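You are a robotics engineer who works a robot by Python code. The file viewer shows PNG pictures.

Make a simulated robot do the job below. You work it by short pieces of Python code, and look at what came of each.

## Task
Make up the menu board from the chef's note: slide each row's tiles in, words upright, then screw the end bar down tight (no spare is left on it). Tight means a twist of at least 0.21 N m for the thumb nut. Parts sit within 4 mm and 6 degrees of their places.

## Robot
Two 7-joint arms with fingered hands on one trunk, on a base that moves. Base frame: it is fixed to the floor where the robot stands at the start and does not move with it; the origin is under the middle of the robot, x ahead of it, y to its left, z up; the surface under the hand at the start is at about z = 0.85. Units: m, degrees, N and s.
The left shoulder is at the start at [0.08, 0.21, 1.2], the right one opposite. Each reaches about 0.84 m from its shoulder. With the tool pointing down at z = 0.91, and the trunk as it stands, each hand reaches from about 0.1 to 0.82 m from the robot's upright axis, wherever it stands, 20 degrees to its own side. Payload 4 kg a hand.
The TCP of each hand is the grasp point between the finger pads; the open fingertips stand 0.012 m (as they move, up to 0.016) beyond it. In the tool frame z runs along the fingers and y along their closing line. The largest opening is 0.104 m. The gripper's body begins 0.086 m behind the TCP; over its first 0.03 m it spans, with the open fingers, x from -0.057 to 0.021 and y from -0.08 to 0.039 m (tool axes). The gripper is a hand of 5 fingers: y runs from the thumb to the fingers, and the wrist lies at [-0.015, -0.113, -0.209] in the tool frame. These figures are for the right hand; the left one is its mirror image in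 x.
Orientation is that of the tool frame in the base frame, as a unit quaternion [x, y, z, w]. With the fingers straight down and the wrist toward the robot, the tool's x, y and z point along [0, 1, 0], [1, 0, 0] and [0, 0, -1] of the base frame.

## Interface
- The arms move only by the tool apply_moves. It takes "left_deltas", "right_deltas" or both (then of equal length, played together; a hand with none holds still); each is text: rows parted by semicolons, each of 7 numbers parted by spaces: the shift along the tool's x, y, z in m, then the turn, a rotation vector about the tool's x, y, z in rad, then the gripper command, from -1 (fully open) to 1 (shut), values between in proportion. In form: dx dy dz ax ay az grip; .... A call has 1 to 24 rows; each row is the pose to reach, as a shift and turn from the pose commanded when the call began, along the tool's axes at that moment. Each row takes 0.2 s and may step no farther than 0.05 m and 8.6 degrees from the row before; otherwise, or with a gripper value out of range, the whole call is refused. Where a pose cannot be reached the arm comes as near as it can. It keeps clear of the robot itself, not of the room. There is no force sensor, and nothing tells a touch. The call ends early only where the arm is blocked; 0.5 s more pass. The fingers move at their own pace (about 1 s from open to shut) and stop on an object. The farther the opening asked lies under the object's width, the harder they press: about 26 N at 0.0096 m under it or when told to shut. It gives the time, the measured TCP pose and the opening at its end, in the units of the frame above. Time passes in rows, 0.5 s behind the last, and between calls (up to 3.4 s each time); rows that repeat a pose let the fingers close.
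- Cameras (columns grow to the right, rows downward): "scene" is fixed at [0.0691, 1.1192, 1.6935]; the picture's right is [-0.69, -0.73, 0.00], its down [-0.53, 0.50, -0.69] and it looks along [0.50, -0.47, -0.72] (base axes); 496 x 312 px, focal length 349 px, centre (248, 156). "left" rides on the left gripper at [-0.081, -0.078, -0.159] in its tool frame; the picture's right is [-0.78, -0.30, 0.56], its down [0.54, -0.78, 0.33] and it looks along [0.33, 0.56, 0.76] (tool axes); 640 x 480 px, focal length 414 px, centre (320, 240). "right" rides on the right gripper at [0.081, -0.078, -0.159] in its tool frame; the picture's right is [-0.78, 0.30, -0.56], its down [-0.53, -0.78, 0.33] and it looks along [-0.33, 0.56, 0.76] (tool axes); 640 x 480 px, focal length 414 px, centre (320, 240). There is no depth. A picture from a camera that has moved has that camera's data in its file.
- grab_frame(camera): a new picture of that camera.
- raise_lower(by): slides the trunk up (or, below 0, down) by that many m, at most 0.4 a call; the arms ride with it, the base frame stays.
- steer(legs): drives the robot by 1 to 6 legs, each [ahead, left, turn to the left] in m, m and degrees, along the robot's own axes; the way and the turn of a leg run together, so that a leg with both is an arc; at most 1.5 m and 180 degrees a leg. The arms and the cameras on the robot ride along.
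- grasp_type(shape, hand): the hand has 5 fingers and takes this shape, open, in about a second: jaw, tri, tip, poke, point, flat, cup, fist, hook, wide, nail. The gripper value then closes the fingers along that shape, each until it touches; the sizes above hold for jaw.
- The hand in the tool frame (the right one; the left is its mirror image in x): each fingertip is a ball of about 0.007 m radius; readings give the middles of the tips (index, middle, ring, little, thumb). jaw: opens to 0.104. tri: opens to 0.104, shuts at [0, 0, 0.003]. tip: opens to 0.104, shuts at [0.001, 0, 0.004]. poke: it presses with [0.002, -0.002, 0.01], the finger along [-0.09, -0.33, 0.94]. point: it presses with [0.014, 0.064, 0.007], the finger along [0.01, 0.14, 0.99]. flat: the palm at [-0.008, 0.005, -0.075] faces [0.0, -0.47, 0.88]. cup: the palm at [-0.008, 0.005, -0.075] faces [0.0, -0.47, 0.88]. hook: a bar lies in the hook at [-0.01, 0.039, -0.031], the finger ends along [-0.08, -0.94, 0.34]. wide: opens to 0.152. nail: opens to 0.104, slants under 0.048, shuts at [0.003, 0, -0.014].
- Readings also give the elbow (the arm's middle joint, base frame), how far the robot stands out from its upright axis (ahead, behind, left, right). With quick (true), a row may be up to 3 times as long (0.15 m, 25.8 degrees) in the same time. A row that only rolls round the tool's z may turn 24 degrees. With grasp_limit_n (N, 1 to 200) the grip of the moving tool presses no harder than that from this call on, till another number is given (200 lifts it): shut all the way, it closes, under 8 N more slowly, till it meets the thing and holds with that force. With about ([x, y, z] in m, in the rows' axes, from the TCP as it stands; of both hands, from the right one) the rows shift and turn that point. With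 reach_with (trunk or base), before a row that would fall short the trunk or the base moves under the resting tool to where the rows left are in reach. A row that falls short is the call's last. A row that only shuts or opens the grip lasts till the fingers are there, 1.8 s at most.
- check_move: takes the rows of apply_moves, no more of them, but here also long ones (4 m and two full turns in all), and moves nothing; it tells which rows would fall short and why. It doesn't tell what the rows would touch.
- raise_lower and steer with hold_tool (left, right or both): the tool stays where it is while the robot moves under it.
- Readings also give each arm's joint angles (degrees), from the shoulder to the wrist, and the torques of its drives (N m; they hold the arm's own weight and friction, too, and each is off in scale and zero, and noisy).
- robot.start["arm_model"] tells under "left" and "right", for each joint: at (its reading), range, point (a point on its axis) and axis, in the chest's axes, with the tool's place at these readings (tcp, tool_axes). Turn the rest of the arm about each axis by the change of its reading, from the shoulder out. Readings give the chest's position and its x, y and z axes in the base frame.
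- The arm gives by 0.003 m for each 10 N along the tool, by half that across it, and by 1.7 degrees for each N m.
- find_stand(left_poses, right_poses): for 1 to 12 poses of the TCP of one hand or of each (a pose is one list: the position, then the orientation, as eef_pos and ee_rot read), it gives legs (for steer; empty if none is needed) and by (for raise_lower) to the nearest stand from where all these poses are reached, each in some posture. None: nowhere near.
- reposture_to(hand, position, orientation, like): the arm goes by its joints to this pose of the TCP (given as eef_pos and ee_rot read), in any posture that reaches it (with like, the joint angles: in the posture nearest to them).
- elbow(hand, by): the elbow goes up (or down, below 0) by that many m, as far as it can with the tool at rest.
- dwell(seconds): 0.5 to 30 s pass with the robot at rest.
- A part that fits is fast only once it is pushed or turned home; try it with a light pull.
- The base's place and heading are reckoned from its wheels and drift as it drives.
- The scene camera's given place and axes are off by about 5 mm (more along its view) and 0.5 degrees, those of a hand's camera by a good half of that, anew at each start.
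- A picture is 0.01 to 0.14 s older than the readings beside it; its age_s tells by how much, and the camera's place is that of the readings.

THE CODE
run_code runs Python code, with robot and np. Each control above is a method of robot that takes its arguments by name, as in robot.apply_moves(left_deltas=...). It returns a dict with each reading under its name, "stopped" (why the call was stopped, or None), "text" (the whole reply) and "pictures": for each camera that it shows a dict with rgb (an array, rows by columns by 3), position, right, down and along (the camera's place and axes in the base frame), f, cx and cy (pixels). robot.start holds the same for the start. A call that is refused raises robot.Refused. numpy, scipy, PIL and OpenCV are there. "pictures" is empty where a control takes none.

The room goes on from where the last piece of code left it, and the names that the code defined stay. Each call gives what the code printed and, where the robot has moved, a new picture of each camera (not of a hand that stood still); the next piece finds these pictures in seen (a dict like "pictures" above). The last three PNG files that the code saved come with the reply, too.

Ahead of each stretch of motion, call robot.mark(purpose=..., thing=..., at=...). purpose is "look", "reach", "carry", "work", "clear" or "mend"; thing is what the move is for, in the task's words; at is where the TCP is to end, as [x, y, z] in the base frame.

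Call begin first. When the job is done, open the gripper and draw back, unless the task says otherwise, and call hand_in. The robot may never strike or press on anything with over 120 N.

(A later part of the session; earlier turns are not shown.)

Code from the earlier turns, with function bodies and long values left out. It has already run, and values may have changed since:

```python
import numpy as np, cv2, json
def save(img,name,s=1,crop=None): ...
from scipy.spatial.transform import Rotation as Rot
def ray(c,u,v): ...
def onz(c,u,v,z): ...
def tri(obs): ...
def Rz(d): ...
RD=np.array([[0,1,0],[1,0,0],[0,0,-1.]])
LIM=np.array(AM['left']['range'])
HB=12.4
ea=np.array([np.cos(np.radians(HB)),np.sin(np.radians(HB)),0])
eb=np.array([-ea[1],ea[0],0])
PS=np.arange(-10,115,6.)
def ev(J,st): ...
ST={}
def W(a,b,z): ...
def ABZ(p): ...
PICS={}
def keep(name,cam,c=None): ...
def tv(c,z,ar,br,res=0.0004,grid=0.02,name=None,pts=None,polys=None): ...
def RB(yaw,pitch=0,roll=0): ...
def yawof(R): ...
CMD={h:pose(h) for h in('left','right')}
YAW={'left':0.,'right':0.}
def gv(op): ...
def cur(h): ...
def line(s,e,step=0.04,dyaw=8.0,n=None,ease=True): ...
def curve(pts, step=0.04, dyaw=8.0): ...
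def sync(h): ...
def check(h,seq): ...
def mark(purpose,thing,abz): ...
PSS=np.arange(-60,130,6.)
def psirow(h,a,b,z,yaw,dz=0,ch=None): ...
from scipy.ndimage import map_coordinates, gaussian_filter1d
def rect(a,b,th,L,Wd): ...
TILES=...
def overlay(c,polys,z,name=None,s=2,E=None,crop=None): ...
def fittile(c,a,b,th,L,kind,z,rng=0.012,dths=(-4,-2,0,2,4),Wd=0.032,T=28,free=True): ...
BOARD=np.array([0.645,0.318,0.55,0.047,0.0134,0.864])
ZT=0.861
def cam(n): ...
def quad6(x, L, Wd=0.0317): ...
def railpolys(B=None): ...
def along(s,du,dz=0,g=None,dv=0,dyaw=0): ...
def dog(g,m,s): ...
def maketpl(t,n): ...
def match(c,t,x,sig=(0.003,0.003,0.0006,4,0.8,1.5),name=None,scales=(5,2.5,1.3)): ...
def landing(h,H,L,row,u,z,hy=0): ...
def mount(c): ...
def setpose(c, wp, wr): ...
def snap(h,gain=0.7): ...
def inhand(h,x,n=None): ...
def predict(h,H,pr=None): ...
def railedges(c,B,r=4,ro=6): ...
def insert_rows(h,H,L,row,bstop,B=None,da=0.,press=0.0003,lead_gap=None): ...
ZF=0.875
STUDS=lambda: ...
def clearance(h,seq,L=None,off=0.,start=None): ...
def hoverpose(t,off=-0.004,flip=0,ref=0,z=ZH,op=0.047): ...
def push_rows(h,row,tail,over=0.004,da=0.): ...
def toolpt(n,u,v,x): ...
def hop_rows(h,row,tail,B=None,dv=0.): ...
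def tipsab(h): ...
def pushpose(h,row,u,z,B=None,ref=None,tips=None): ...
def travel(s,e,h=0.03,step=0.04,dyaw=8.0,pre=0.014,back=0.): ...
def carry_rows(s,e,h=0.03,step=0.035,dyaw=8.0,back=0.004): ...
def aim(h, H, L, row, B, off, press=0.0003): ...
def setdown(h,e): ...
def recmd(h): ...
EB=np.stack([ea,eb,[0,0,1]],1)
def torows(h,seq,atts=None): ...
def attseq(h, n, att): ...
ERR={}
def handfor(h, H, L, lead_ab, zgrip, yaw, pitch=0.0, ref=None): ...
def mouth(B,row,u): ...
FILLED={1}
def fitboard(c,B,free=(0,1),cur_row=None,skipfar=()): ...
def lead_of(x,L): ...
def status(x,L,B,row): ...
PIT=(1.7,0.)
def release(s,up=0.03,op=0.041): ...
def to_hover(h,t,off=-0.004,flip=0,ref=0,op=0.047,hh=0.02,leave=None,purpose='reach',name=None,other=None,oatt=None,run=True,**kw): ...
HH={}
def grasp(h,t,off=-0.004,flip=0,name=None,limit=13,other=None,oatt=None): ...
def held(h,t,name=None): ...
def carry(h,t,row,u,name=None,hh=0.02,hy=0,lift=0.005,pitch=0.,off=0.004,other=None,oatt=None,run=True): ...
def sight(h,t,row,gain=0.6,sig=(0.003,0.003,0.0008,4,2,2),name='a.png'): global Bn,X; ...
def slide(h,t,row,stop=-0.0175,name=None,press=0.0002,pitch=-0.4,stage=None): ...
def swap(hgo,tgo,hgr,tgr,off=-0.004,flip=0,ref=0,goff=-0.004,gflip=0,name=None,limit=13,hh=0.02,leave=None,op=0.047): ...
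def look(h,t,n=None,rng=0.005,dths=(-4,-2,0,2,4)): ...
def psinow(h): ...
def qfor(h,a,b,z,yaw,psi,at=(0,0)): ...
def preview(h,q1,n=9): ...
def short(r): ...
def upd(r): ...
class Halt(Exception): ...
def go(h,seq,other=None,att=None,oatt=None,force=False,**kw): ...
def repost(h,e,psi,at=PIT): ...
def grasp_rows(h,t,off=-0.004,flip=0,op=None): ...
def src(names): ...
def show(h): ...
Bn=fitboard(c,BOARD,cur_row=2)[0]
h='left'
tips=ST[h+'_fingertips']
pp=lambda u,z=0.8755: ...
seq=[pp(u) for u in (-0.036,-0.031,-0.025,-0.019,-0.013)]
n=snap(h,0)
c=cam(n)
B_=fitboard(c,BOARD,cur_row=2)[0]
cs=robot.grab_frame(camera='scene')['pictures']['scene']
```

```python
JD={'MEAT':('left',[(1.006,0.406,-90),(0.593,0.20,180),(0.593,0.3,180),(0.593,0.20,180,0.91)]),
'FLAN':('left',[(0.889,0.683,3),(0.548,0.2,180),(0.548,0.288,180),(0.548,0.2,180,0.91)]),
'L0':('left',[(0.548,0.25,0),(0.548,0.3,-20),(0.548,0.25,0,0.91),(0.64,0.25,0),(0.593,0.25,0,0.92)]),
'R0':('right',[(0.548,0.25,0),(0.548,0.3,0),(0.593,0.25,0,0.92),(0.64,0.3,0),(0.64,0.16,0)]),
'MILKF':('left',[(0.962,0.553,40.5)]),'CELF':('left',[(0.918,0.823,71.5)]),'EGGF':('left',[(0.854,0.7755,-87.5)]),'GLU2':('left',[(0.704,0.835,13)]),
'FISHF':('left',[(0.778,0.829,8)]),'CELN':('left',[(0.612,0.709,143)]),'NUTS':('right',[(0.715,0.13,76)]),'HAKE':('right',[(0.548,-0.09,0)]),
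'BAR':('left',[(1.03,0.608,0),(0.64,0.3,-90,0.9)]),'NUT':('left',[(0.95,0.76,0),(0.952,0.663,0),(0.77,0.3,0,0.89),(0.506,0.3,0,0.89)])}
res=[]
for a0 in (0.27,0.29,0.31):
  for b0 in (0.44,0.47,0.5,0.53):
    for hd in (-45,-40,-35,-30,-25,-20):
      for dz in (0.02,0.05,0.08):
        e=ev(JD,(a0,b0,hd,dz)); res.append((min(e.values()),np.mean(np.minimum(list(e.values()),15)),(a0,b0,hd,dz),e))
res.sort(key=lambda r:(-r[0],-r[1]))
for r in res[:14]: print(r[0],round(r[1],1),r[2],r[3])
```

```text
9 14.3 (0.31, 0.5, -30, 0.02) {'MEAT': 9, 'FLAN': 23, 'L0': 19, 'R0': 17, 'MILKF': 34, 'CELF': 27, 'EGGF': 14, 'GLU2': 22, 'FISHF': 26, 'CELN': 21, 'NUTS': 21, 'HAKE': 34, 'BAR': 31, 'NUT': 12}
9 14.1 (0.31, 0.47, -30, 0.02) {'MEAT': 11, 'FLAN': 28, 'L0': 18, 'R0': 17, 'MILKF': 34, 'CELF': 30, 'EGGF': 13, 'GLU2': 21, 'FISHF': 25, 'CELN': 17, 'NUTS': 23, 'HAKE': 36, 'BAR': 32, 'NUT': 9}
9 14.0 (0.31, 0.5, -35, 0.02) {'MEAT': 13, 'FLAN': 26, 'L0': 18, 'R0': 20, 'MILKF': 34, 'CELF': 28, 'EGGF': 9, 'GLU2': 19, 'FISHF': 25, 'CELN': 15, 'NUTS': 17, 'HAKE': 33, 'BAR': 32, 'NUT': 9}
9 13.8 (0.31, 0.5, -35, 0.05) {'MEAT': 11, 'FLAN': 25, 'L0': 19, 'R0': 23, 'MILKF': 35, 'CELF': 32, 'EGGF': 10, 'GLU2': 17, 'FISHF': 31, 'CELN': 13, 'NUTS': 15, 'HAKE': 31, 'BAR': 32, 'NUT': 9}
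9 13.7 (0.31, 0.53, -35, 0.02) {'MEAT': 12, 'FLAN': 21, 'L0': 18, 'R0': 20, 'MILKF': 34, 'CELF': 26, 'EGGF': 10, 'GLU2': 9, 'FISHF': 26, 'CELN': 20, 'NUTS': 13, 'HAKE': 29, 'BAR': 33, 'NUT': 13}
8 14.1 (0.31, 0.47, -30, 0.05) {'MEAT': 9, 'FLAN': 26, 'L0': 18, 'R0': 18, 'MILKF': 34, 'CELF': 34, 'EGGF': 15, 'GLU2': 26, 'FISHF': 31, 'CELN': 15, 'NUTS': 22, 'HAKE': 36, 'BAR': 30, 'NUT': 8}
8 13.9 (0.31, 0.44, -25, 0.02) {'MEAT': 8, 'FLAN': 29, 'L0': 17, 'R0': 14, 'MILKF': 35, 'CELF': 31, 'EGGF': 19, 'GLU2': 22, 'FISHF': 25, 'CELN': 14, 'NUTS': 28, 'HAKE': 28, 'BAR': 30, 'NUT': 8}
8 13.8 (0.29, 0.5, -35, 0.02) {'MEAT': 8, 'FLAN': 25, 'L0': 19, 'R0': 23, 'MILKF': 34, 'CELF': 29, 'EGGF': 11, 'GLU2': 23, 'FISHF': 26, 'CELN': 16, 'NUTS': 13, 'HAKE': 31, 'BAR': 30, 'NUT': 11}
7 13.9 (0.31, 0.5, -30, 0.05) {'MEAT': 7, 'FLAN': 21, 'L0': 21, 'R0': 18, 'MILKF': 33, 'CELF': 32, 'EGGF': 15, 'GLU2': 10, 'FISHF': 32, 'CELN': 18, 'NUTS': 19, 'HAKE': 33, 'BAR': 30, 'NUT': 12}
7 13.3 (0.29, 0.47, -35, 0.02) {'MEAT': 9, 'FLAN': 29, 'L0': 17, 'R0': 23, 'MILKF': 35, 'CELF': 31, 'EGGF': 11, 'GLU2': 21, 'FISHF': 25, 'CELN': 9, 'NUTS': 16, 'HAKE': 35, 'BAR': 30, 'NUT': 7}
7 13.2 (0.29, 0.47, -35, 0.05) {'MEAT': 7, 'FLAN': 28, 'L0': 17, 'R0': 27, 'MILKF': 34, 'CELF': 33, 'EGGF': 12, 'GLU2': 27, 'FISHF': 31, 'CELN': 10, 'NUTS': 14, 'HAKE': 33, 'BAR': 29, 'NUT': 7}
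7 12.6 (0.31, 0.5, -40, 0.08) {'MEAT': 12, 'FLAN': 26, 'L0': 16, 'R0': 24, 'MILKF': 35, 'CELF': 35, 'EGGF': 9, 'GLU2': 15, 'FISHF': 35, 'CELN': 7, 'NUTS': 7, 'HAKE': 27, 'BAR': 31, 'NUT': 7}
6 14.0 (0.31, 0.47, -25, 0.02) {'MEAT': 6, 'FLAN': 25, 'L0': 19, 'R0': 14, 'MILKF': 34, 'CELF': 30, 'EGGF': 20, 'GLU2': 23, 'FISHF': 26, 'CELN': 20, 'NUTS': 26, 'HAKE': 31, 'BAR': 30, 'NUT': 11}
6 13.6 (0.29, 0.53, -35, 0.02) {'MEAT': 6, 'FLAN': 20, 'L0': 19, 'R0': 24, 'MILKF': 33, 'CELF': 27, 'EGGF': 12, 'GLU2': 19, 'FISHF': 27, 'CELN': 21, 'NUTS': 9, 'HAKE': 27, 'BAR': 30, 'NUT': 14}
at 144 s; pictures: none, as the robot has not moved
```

```python
h='left'; s=cur(h)
seq=[along(s,-0.005),along(s,-0.007,0.010),along(s,-0.007,0.026)]
e=np.array([0.733,0.418,0.96,-28,gv(0.047)])
seq+=curve([seq[-1],np.r_[seq[-1][:2],0.955,seq[-1][3:]],e],0.04,8)
print(clearance(h,seq))
mark('clear','row 2 tiles',e); go(h,seq,att=(PIT,3,6))
x,y,hd=ST['robot x, y, heading']; p0=np.array([x,y,0]); p1=W(0.30,0.49,0); turn=(HB-32)-hd
d=Rz(-hd-turn/2)@(p1-p0); k=np.radians(abs(turn)/2)/np.sin(np.radians(abs(turn)/2)); leg=[float(d[0]*k),float(d[1]*k),float(turn)]; print(leg)
mark('reach','MEATBALLS tile',(0.85,0.45,0.96))
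r=upd(robot.steer(legs=[leg])); print(r['text'][:300]); x,y,hd=ST['robot x, y, heading']; print(ABZ(np.array([x,y,0])),hd-HB)
for k in ('left','right'):
    sync(k); YAW[k]=yawof(CMD[k][1]); show(k); print(ABZ(ST[k+'_elbow']),Rot.from_matrix(EB.T@CMD[k][1]@RD.T).as_euler('ZYX',degrees=True))
nL=snap('left',0.5); nR=snap('right',0.5); print(nL,nR)
```

```text
rows 8 stud clearance 38.9 mm (row 1), over tiles 3.5 mm (row 1)
0.0034999999999999476
left t 145.6 [0.7307 0.4207 0.9586] yaw -27.7 open [0.0452]
   err mm [-2.3  2.7 -1.4] yaw 0.33 tq [0.28, 8.58, 1.67, 2.47, 0.42, 1.17, -0.11] elbow [0.41 0.44 0.97]
[-0.038770399477862, 0.3366437064428964, -32.1]
time: 148.2
left_eef_pos: [0.7291, 0.6286, 0.958]
left_ee_rot: [0.93, 0.368, 0.007, 0.015]
left_opening: 0.0455
left_shape: tri
left_fingertips: [[-0.0092, 0.0308, 0.004], [0.0091, 0.0299, 0.0042], [0.0252, -0.0074, -0.0556], [0.0363, -0.008, -0.0627], [-0.0004, -0.031, 0.0038]]
left_joint angles: [
[0.2981 0.4914 0.    ] -31.5
left t 148.2 [0.8471 0.4574 0.958 ] yaw -59.2 open [0.0455]
[0.5769 0.6463 0.9664] [-59.2246  -1.893    0.1134]
right t 148.2 [0.6565 0.0338 0.9391] yaw -51.8 open [0.0247]
[0.2957 0.0681 1.031 ] [-51.8282  -1.7502  -0.3198]
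   fused-cmd [ 0.2 -0.1  0.1] rot [-0.    0.06  0.02]
   fused-cmd [-0.3 -0.1  0.8] rot [-0.04  0.03 -0.02]
L68 R69
at 148 s; pictures: scene, right, left
```

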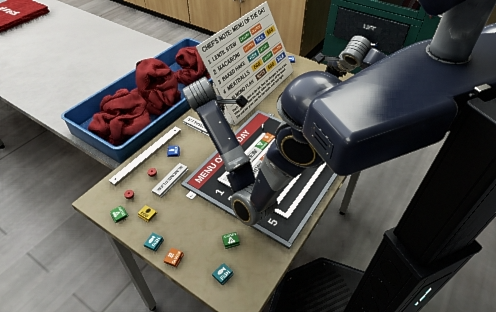

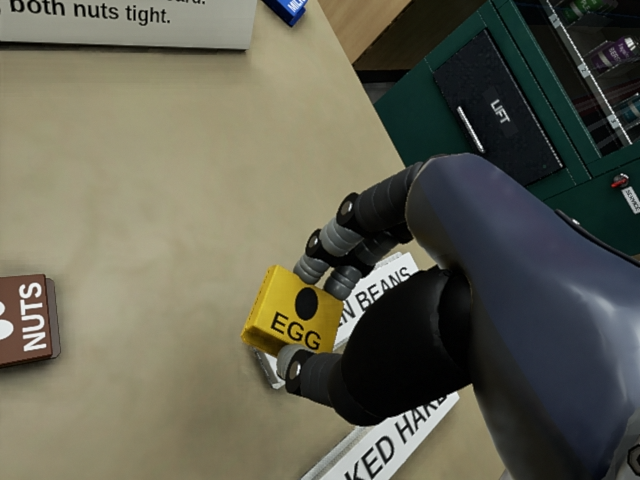

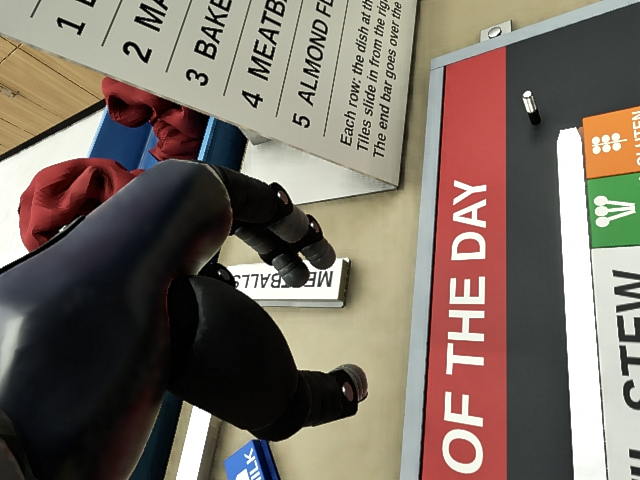

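```python
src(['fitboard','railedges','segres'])
cL=cam(nL); cR=cam(nR)
for c_,t in ((cL,'MEAT'),(cL,'MILK_F'),(cR,'NUTS'),(cR,'HAKE'),(cR,'BEANS')):
    r=fittile(c_,*TILES[t],ZT,rng=0.014)
    print(t,np.round(TILES[t][:3],4),None if r is None else (r[0],r[2],round(r[3],2)))
tv(cL,0.8715,(0.70,1.08),(0.2,0.6),res=0.0004,grid=0.02,name='a.png',polys=[np.c_[p@ea,p@eb] for p in railpolys()]+[rect(*TILES['MEAT'][:4],0.032)]);
```

```text
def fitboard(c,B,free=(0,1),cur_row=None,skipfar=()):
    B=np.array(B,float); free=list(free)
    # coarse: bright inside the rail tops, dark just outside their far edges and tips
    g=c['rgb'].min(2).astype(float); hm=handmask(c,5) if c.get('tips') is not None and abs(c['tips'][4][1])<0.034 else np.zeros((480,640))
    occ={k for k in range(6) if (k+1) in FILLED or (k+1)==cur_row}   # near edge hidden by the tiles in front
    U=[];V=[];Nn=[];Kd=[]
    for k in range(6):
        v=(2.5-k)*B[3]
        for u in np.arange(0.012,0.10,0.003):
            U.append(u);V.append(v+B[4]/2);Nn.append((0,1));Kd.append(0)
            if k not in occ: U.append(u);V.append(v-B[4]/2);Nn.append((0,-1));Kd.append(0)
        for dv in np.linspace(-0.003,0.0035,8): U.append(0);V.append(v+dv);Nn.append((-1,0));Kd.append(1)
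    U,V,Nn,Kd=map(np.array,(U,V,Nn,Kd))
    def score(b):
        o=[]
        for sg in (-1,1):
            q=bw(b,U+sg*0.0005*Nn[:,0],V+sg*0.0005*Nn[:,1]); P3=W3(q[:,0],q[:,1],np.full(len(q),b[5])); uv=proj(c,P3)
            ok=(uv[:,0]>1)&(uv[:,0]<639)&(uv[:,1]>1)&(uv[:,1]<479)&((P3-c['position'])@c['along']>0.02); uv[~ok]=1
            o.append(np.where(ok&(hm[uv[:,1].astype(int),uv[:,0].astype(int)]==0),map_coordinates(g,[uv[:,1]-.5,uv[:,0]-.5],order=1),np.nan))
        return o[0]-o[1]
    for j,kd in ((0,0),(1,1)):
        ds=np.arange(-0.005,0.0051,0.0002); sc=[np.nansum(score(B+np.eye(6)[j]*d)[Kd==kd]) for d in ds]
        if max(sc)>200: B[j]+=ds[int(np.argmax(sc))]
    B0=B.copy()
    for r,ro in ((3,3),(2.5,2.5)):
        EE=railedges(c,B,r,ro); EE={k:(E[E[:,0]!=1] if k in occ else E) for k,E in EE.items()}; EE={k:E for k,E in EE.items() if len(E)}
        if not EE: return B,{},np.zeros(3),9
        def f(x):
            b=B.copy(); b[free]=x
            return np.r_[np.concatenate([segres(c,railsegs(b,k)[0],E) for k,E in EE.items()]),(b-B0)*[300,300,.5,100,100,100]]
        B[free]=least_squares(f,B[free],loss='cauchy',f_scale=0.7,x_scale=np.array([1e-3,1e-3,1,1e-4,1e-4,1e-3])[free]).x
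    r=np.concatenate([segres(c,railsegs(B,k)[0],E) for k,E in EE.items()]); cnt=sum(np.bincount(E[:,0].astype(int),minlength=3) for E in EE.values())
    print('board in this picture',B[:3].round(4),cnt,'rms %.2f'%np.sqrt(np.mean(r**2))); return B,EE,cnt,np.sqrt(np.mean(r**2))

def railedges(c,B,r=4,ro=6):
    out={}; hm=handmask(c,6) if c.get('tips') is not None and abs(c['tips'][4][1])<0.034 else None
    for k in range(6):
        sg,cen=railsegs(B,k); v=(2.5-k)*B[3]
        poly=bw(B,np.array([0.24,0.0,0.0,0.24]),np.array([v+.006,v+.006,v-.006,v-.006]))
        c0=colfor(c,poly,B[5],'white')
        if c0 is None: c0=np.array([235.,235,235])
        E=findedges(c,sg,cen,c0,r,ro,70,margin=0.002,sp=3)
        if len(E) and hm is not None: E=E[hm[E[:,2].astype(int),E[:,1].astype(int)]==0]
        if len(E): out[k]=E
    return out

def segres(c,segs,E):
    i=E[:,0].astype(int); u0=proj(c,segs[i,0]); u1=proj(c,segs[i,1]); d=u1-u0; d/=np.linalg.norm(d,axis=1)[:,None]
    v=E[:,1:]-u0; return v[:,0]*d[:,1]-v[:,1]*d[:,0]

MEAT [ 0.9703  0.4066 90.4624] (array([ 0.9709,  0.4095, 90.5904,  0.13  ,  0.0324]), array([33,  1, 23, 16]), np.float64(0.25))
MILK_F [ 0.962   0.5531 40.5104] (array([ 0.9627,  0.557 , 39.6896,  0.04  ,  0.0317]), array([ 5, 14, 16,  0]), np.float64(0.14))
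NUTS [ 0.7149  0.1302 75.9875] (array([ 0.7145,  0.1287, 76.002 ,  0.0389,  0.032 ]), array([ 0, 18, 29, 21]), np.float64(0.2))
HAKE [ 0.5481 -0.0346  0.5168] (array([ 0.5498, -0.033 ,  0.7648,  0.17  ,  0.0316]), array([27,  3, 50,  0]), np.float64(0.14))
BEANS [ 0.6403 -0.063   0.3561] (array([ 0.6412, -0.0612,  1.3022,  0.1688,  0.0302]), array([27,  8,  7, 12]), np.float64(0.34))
at 148 s; pictures: a.png
```

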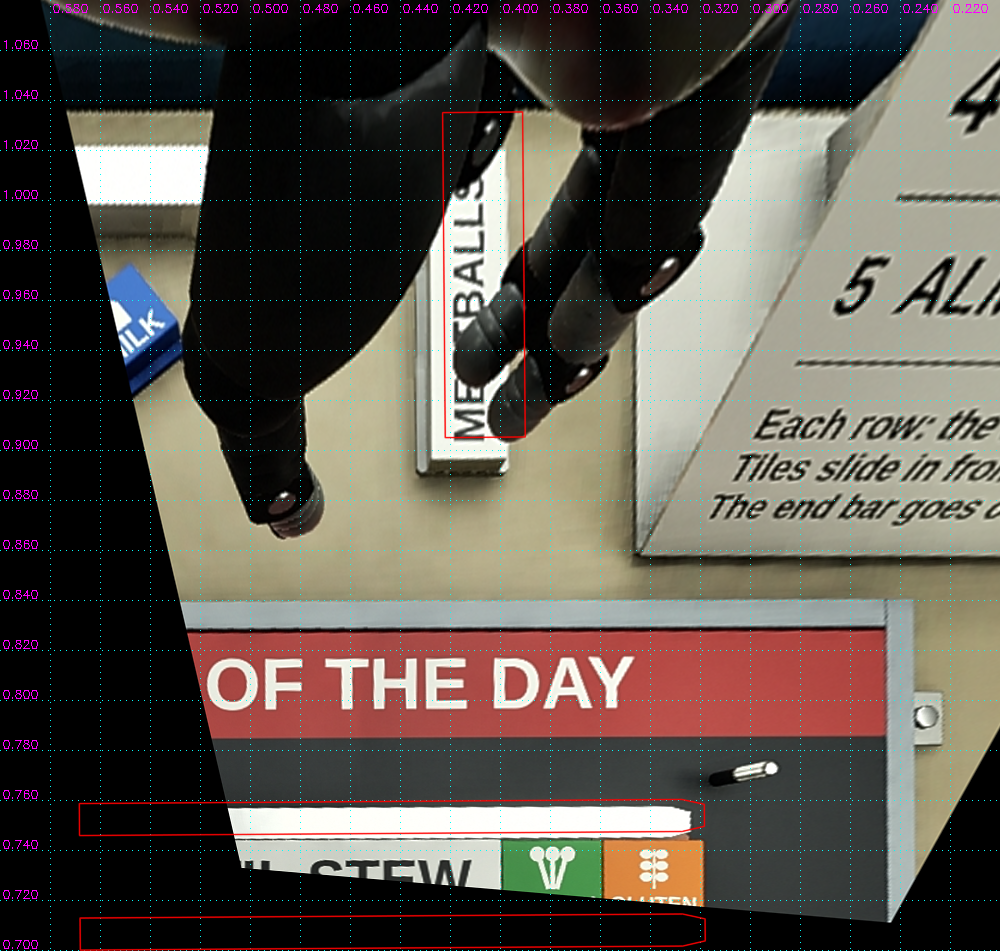

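```python
BOARD_A=BOARD.copy(); TILES_A={k:list(v) for k,v in TILES.items()}
B1=fitboard(cL,BOARD+[-0.0025,0.005,0,0,0,0],free=(0,1,2))[0]
# red band edge for the heading
g=tv(cL,0.8635,(0.77,0.85),(0.24,0.53),res=0.0002,grid=0).astype(float); rd=g[...,0]-g[...,1]
bs=[];as_=[]
for j in range(40,g.shape[1]-60,10):
    col=gaussian_filter1d(rd[:,j-4:j+5].mean(1),2,order=1); k=np.argmin(col[260:])+260
    if col[k]<-4: bs.append(0.53-j*0.0002); as_.append(0.85-k*0.0002)
pf=np.polyfit(bs,as_,1); print('red band heading',-np.degrees(np.arctan(pf[0])),len(bs))
cs=robot.grab_frame(camera='scene')['pictures']['scene']; keep('S_B','scene',cs); save(cs['rgb'],'b.png',4,(50,20,290,230))
save(cL['rgb'],'c.png',2)
print(list(PICS.keys()))
```

```text
board in this picture [0.6386 0.3219 0.4895] [76  0  6] rms 0.18
red band heading 0.19907387855915815 132
['R1', 'L1', 'L2', 'R2', 'L3', 'L0', 'R0', 'R2b', 'L4', 'R2c', 'L5', 'R2d', 'L6', 'R2e', 'L7', 'R2f', 'L8', 'R2g', 'L9', 'L10', 'R3', 'L11', 'R21', 'R22', 'R23', 'R24', 'L25', 'R26', 'L27', 'L28', 'L29', 'L30', 'L31', 'L32', 'L33', 'L34', 'L35', 'L36', 'L37', 'L38', 'L39', 'L40', 'L41', 'R42', 'R43', 'R44', 'R45', 'R46', 'R47', 'R48', 'R49', 'R50', 'R51', 'R52', 'R53', 'R54', 'L55', 'L56', 'L57', 'L58', 'R59', 'L60', 'L61', 'L62', 'R63', 'L64', 'L65', 'L66', 'L67', 'L68', 'R69', 'S_B']
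at 148 s; pictures: b.png, c.png
```

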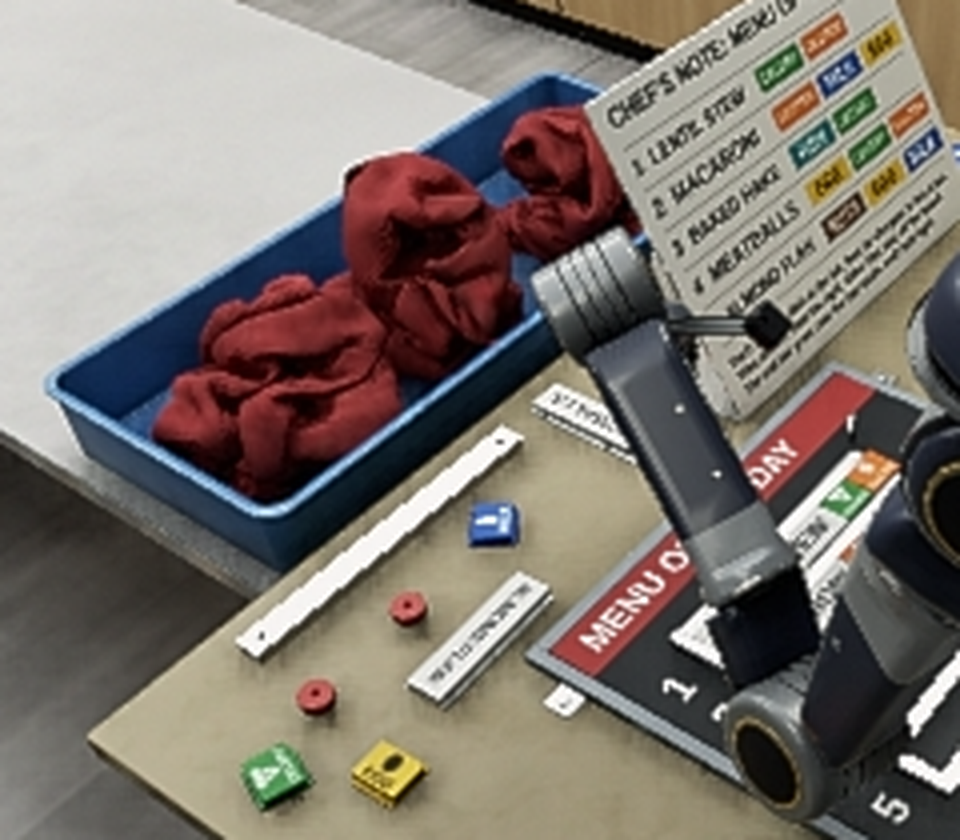

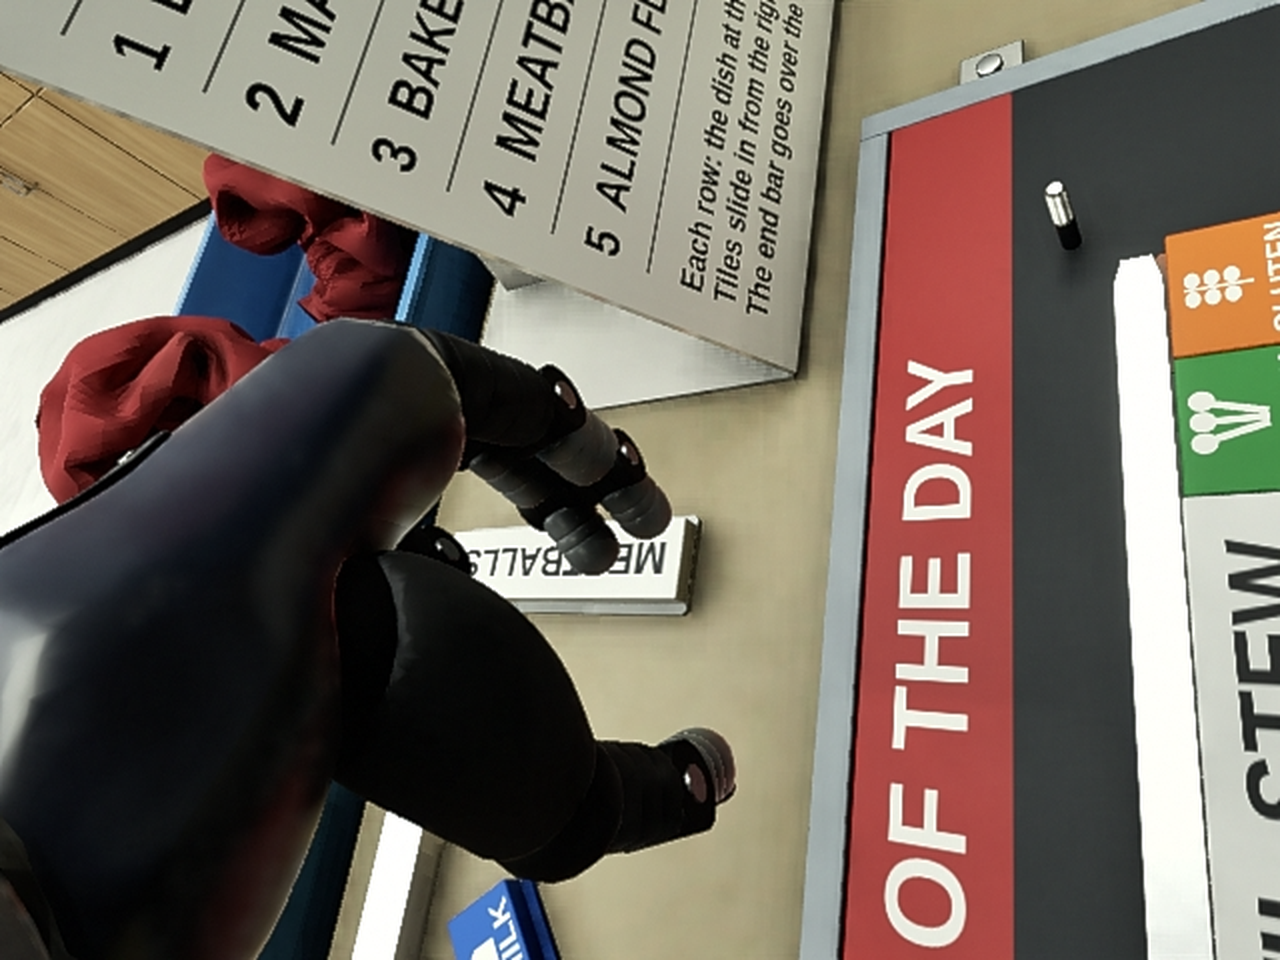

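```python
BOARD[:3]=[0.6388,0.3216,0.35]
for t in ('MEAT','FLAN','MILK_F','CEL_F','EGG_F','CEL_N','FISH_N','GLU_2','FISH_F'): TILES[t][0]+=0.0005; TILES[t][1]+=0.0033
TILES['MEAT'][:3]=[0.9709,0.4095,90.6]; TILES['NUTS'][:3]=[0.7145,0.1295,76]; TILES['HAKE'][:3]=[0.5495,-0.033,0.7]
cS=PICS['S_B']
def az(c,u,v):
    d=ABZ(ray(c,u,v)); p=ABZ(c['position']); return p,d
(p1,d1),(p2,d2)=az(cS,50+630/4,20+250/4),az(cL,205,135)
t=np.linalg.solve(np.array([[d1[0],-d2[0]],[d1[2],-d2[2]]]),(p2-p1)[[0,2]]); print('rim',p1+t[0]*d1,p2+t[1]*d2)
print('card foot',ABZ(onz(cL,399,188,0.852)),ABZ(onz(cL,295,205,0.852)))
p,e=tri([(cS,50+585/4,20+100/4),(cL,0,35)]); print(ABZ(p),e)
for nm,(u,v) in dict(h1=(503,442),h2=(261,636),n1=(407,606),n2=(316,693)).items(): print(nm,ABZ(onz(cS,50+u/4,20+v/4,0.864)))
print(psinow('left'))
for ps in [(0.85,0.457,0.958,-59),(0.93,0.43,0.93,-75),(1.007,0.41,0.893,-89.4),(1.007,0.41,0.865,-89.4),(0.93,0.42,0.93,-105),(0.85,0.40,0.94,-120),(0.75,0.35,0.94,-140),(0.66,0.28,0.93,-160),(0.593,0.21,0.89,-180),(0.593,0.3,0.878,-180)]: print(ps,psirow('left',*ps))
print(PSS)
```

```text
rim [1.1163 0.1863 0.8732] [1.1163 0.2342 0.8732]
card foot [0.8698 0.3334 0.852 ] [0.9746 0.334  0.852 ]
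[1.0822 0.2765 1.0809] [array([-2.6,  2.5]), array([ -2.9, -19. ])]
h1 [1.0336 0.4679 0.864 ]
h2 [1.0363 0.739  0.864 ]
n1 [0.9653 0.6533 0.864 ]
n2 [0.9594 0.7533 0.864 ]
9.0
(0.85, 0.457, 0.958, -59) 4433333344|5567899999|999999999865
(0.93, 0.43, 0.93, -75) 5555555566|7789999999|999999999984
(1.007, 0.41, 0.893, -89.4) 2222222222|2222222222|222222222220
(1.007, 0.41, 0.865, -89.4) 1111111111|1111111111|111111111110
(0.93, 0.42, 0.93, -105) 2222222233|4455666666|666666666531
(0.85, 0.4, 0.94, -120) ..........|0012345678|999999998642
(0.75, 0.35, 0.94, -140) ..........|...0124567|899999999752
(0.66, 0.28, 0.93, -160) ..........|...0123467|899999999752
(0.593, 0.21, 0.89, -180) ..........|.011234567|777777777642
(0.593, 0.3, 0.878, -180) ..........|....013456|799999999864
[-60. -54. -48. -42. -36. -30. -24. -18. -12.  -6.   0.   6.  12.  18.  24.  30.  36.  42.  48.  54.  60.  66.  72.  78.  84.  90.  96. 102. 108. 114. 120.
 126.]
at 148 s; pictures: none, as the robot has not moved
```

```python
def cardgap(h,seq,start=None):
    sg=1 if h=='left' else -1; pts=[cur(h) if start is None else start]+list(seq); best=(9,0)
    sp=np.array([(0,.04,0,.015),(0,.045,-.03,.018),(0,-.04,0,.012),(sg*.04,.01,-.05,.02),(sg*.02,.02,-.09,.035),(sg*.02,-.04,-.13,.045),(sg*.015,-.113,-.209,.05),(-sg*.081,-.078,-.159,.03)])
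    A,Z=np.meshgrid(np.linspace(0,1,40),np.linspace(-0.096,0.335,60)); card=np.c_[0.87+0.19*A.ravel(),Z.ravel(),0.85+0.30*A.ravel()]
    for i in range(1,len(pts)):
        s=pts[i]; q=W(*s[:3])+sp[:,:3]@RB(s[3]).T; q=np.c_[q@ea,q@eb,q[:,2]]
        d=(np.linalg.norm(q[:,None]-card[None],axis=2).min(1)-sp[:,3]).min()
        if d<best[0]: best=(d,i)
    print('   card gap %.0f mm (row %d)'%(best[0]*1e3,best[1])); return best[0]
h='left'; e=hoverpose('MEAT',-0.036,180,-90); s=cur(h); print(e)
seq=curve([s,np.r_[0.93,0.44,0.955,-80,e[4]],np.r_[e[:2],0.94,e[3:]],along(e,0,0.010)],0.035,8)+[along(e,0,0.003),e]
assert cardgap(h,seq)>0.01
mark('reach','MEATBALLS tile',e); go(h,seq,att=(PIT,0,3))
n=snap(h); look(h,'MEAT',n); maketpl('MEAT',n); print(ST['left_joint angles'],ST['chest position'])
overlay(cam(n),[rect(*TILES['MEAT'][:4],0.032)],ZT,'a.png',2);
```

```text
[  1.0069   0.4099   0.893  -89.4      0.0962]
   card gap 33 mm (row 4)
left t 150.5 [1.0071 0.4089 0.892 ] yaw -89.2 open [0.0456]
   err mm [ 0.2 -1.  -1. ] yaw 0.21 tq [0.18, 15.66, 2.23, 3.29, 0.87, 0.15, -0.01] elbow [0.73 0.61 1.09]
   fused-cmd [ 0.2 -0.8 -0.4] rot [0.06 0.09 0.24]
L70 MEAT [ 0.9709  0.4095 90.6   ] -> [ 0.9708  0.41   90.4584  0.1295  0.0317] [ 84  18 100  27] 0.15
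[25.7, 61.3, -17.6, 28.3, 53.4, -79.6, -79.4] [0.1889, 0.5426, 1.2504]
at 151 s; pictures: scene, left, a.png
```

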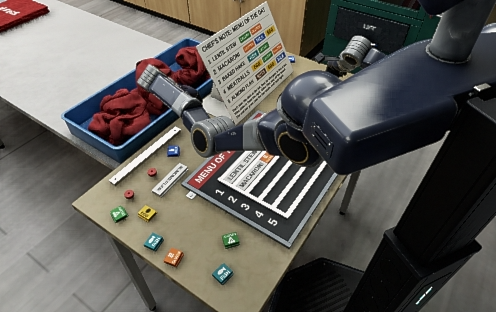

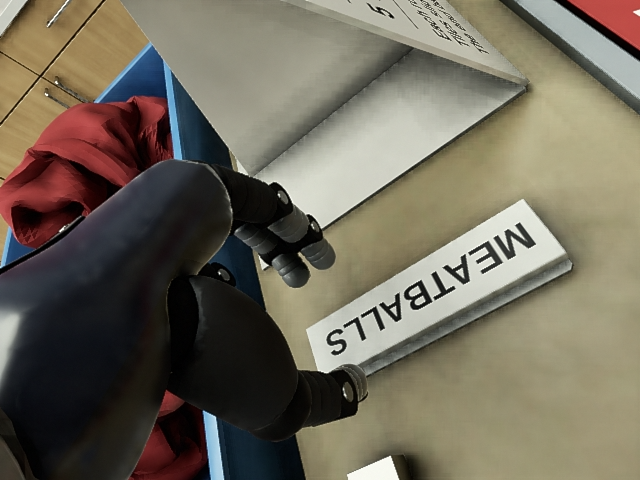

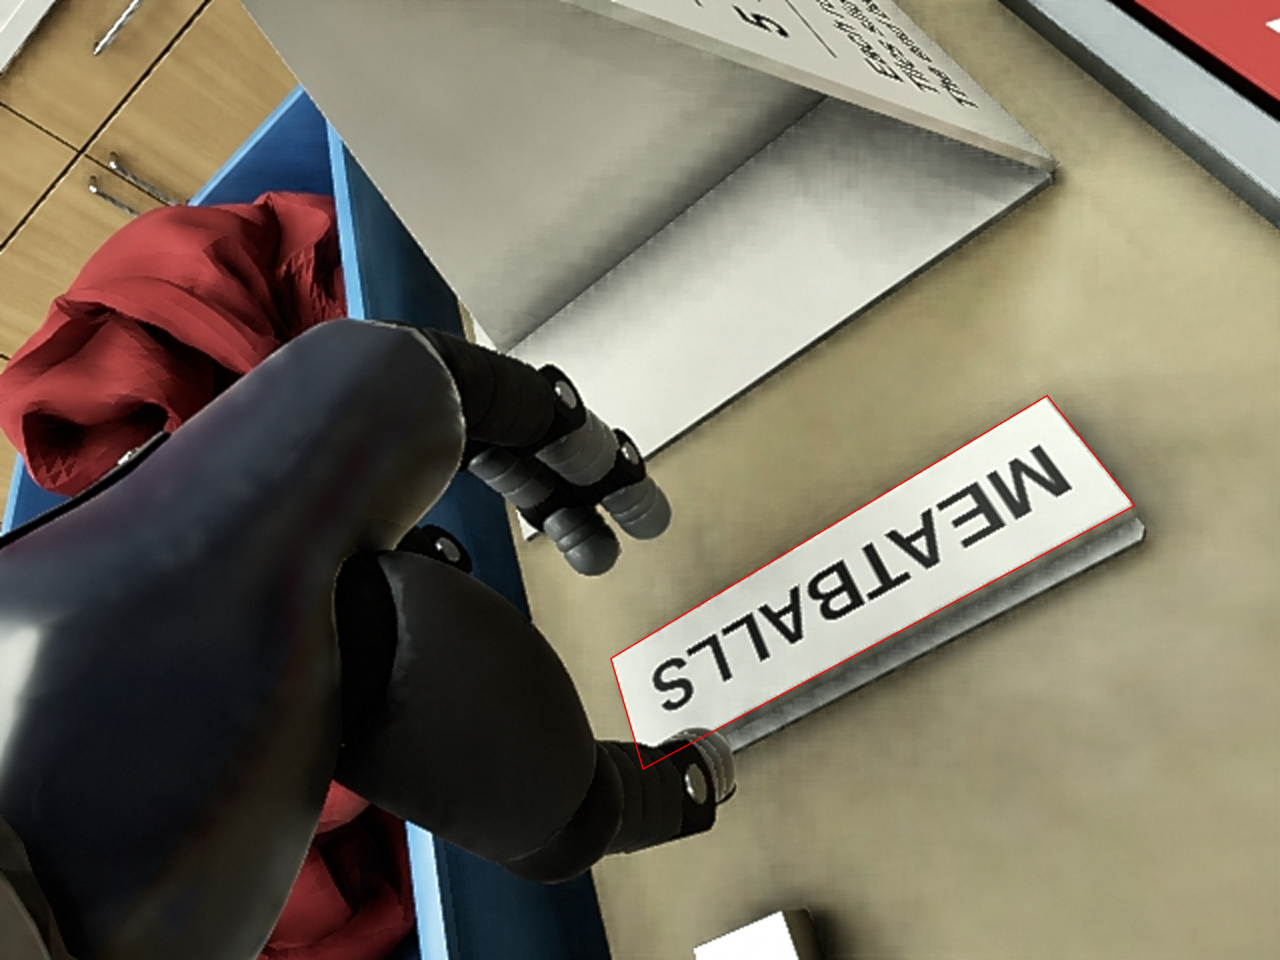

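```python
h='left'
g=grasp_rows(h,'MEAT',-0.036,180); s0=g[-1]
path=curve([along(s0,0,0.018),np.r_[0.98,0.41,0.95,-92,1],np.r_[0.80,0.47,0.95,-110,1],np.r_[0.66,0.33,0.945,-150,1],np.r_[0.593,0.205,0.93,-180,1],np.r_[0.593,0.205,0.893,-180,1]],0.035,8.2)
cardgap(h,path); r=check(h,g[-2:-1]+path)
X=grasp(h,'MEAT',-0.036,180,name='MEATBALLS tile',limit=200)
```

```text
card gap 20 mm (row 3)
every row is in reach
left fingertips at the last pose, as now bent (base frame): [[0.501, 0.331, 0.89], [0.506, 0.313, 0.89], [0.547, 0.306, 0.948], [0.551, 0.295, 0.955], [0.564, 0.335, 0.889]]
left t 153.7 [1.0061 0.4112 0.8644] yaw -89.7 open [0.024]
   err mm [-0.7  0.8  0.1] yaw -0.11 tq [0.42, 16.25, 1.98, 3.01, 0.91, 0.0, -0.02] elbow [0.73 0.61 1.09]
   fused-cmd [-0.6  0.5 -0.1] rot [-0.    0.14 -0.12]
match MEAT [ 0.9704  0.4108  0.8619 90.3975 -0.1396 -0.034 ] ncc 0.997 seen 0.86
   in hand [-0.0361 -0.0006  0.0023] [[-0.0105, 0.0197, 0.0045], [0.0089, 0.0192, 0.0033], [-0.0002, -0.0211, 0.0038]]
at 154 s; pictures: scene, left
```

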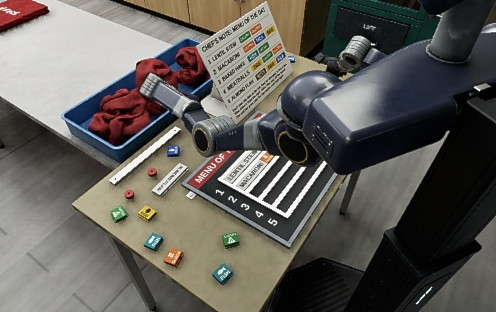

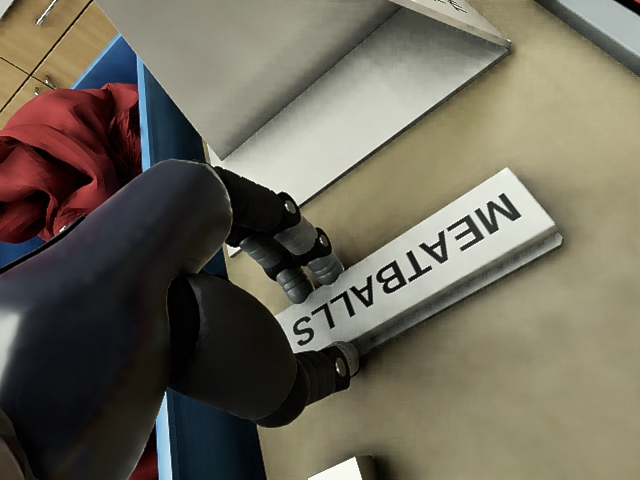

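```python
h='left'; L=0.13; s0=cur(h)
e,at=handfor(h,HH[h],L,mouth(BOARD,4,-0.013),ZF+0.010,BOARD[2],0,ref=-180); print(e,at)
path=[along(s0,0,0.005),along(s0,0,0.016)]
path+=curve([path[-1],np.r_[0.99,0.412,0.95,-92,1],np.r_[0.80,0.48,0.95,-110,1],np.r_[0.66,0.33,0.945,-150,1],np.r_[e[:2],0.935,e[3],1],along(e,-0.003,0.012)],0.035,8.2)+[along(e,-0.001,0.004),e]
sr=cur('right'); oth=line(sr,np.r_[0.60,-0.07,0.94,0,sr[4]],0.02,5)
print(len(path),len(oth)); assert cardgap(h,path)>0.012; assert clearance(h,path,L,-0.036)>0.004
mark('carry','MEATBALLS tile',e); go(h,path,other=oth,att=(at,2,len(path)-3))
n=snap(h,0.6); c=cam(n); Bn=fitboard(c,BOARD,free=(0,1,2),cur_row=None)[0]
X=match(c,'MEAT',predict(h,HH[h],c['tool']),sig=(0.003,0.003,0.0008,4,3,2)); status(X,L,Bn,4); HH[h]=inhand(h,X,n)
overlay(c,[quad6(X,L-0.0005)]+railpolys(Bn),0,'a.png',2); print(ST['left_joint angles'])
```

```text
[   0.5931    0.2074    0.8872 -179.6407    1.    ] [ 1.6505 -0.2105]
21 12
   card gap 22 mm (row 5)
   rows 21 stud clearance 42.0 mm (row 12), over tiles 21.8 mm (row 18)
left t 159.1 [0.5925 0.2087 0.8875] yaw -179.8 open [0.0229]
   err mm [-0.6  1.3  0.3] yaw -0.17 tq [0.42, 13.28, 4.22, 2.26, 0.94, -0.05, -0.08] elbow [0.67 0.49 1.06]
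right t 159.1 [ 0.5986 -0.072   0.9393] yaw -0.2 open [0.0249]
   err mm [-1.4 -2.  -0.7] yaw -0.22 tq [-2.03, 9.26, 2.06, 3.7, 0.67, 0.65, 0.13] elbow [0.21 0.04 1.07]
   fused-cmd [-0.4  1.2  0. ] rot [-0.11 -0.   -0.14]
board in this picture [0.6392 0.3214 0.5674] [34  4 19] rms 0.12
match MEAT [ 0.5923  0.244   0.8838  2.3478 -1.833   0.6607] ncc 0.995 seen 0.86
   front: -3.8 mm off line, -12.3 mm in, top z 0.8817; yaw 2.0 pitch -1.8 roll 0.7
[-7.7, 53.7, -52.1, 54.3, 77.8, -99.2, -96.5]
at 159 s; pictures: scene, right, left, a.png
```

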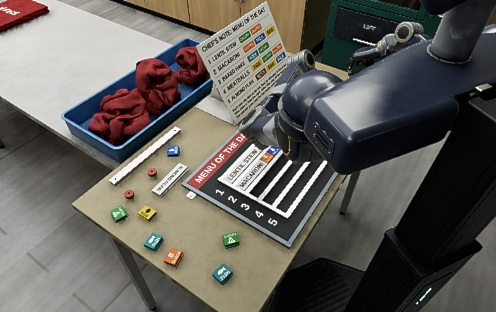

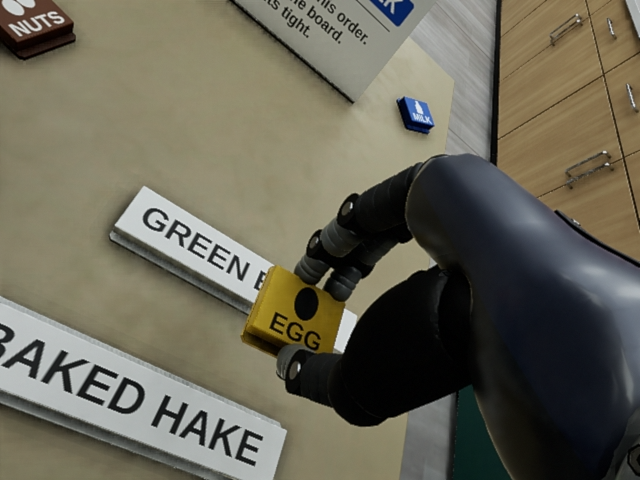

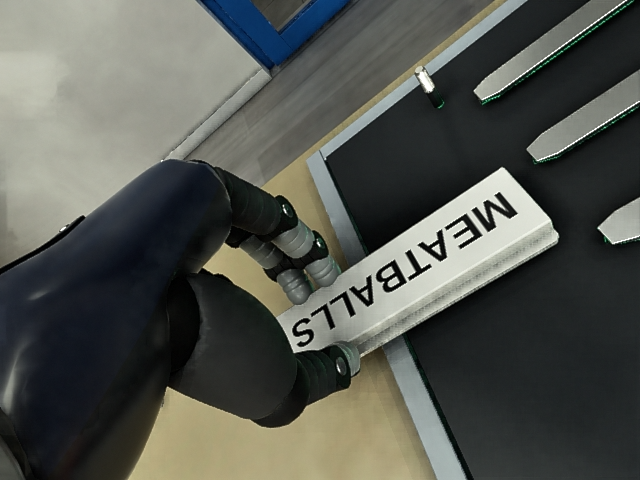

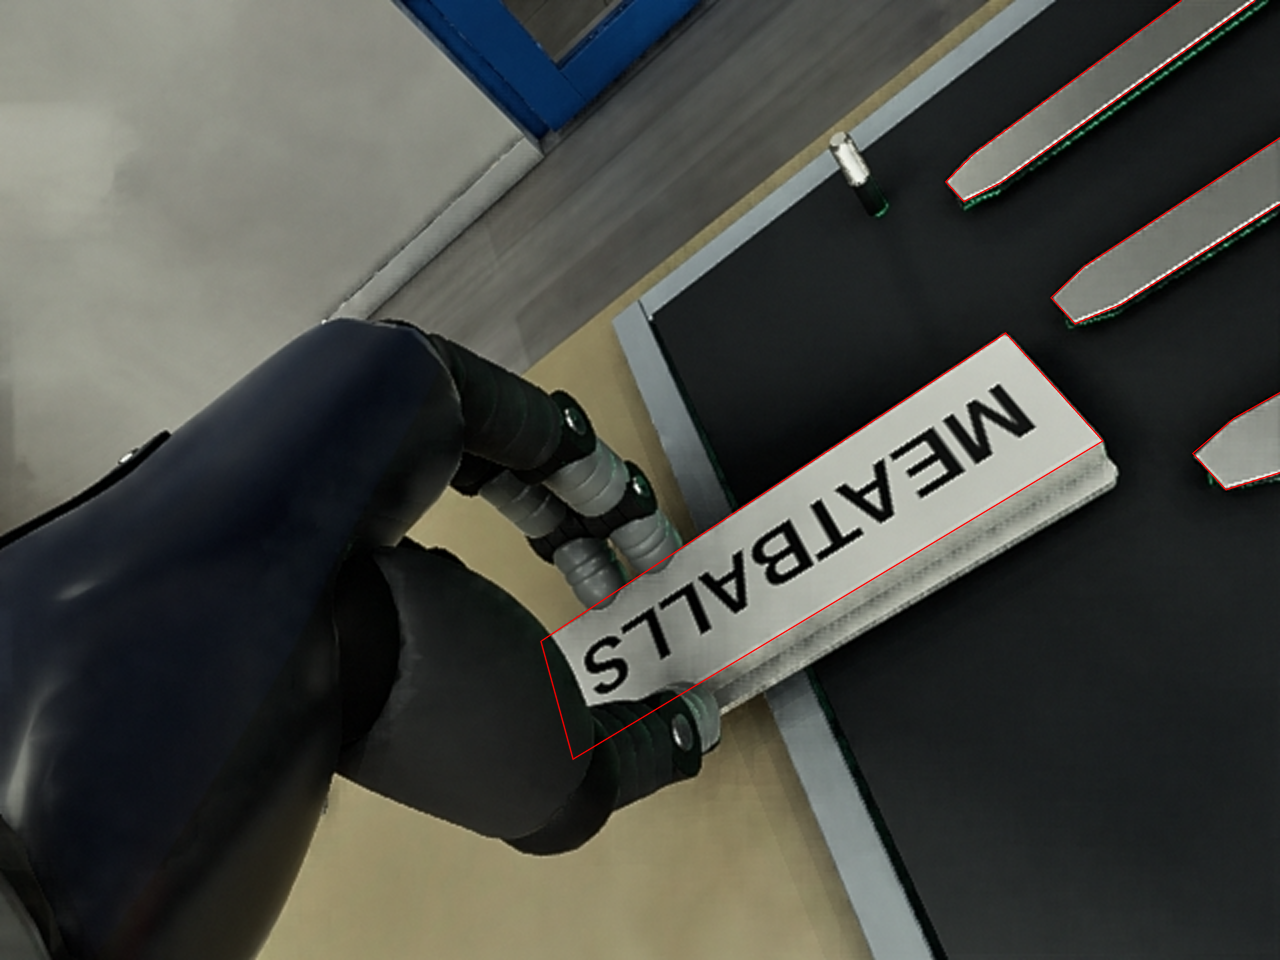

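```python
BOARD[:3]=[0.6392,0.3214,0.45]
def rest_long(h,t,row,u=-0.004,zg=0.0013,pitch=-1.3,name=None):
    L=TILES[t][3]; s=cur(h); e,at=handfor(h,HH[h],L,mouth(Bn,row,u),ZF+zg,BOARD[2],pitch); print(e,at,((e-s)[:3]*1e3).round(1))
    m=along(e,-0.004,0.35*(s[2]-e[2])); seq=[m,along(e,-0.002,0.0005),e]
    mark('carry',name or t+' tile',e); go(h,seq,att=(at,0,0)); return sight2(h,t,row,0)
def sight2(h,t,row,gain=0.6,sig=(0.003,0.003,0.0008,4,2,2),cr=None):
    global Bn,X
    L=TILES[t][3]; n=snap(h,gain); c=cam(n); Bn=fitboard(c,BOARD,cur_row=cr)[0]; X=match(c,t,predict(h,HH[h],c['tool']),sig=sig); status(X,L,Bn,row); HH[h]=inhand(h,X,n)
    overlay(c,[quad6(X,L-0.0005)]+railpolys(Bn),0,'a.png',3,None,(260,60,640,400) if h=='left' else (0,60,380,400)); return n
n=rest_long('left','MEAT',4,name='MEATBALLS tile')
```

```text
[   0.5934    0.2163    0.8786 -181.6222    1.    ] [ 2.3418 -0.6526] [ 0.5  8.2 -8.6]
left t 160.1 [0.5937 0.2174 0.8789] yaw 178.5 open [0.0231]
   err mm [0.3 1.  0.3] yaw 0.11 tq [-0.12, 13.48, 4.76, 1.73, 0.97, -0.13, -0.11] elbow [0.67 0.49 1.06]
board in this picture [0.6397 0.3219 0.45  ] [43 30 19] rms 0.18
match MEAT [ 0.5956  0.2522  0.8762 -1.1427 -0.2372 -0.0214] ncc 0.996 seen 0.85
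   front: 3.0 mm off line, -4.6 mm in, top z 0.8760; yaw -1.6 pitch -0.2 roll -0.0
at 160 s; pictures: scene, left, a.png
```

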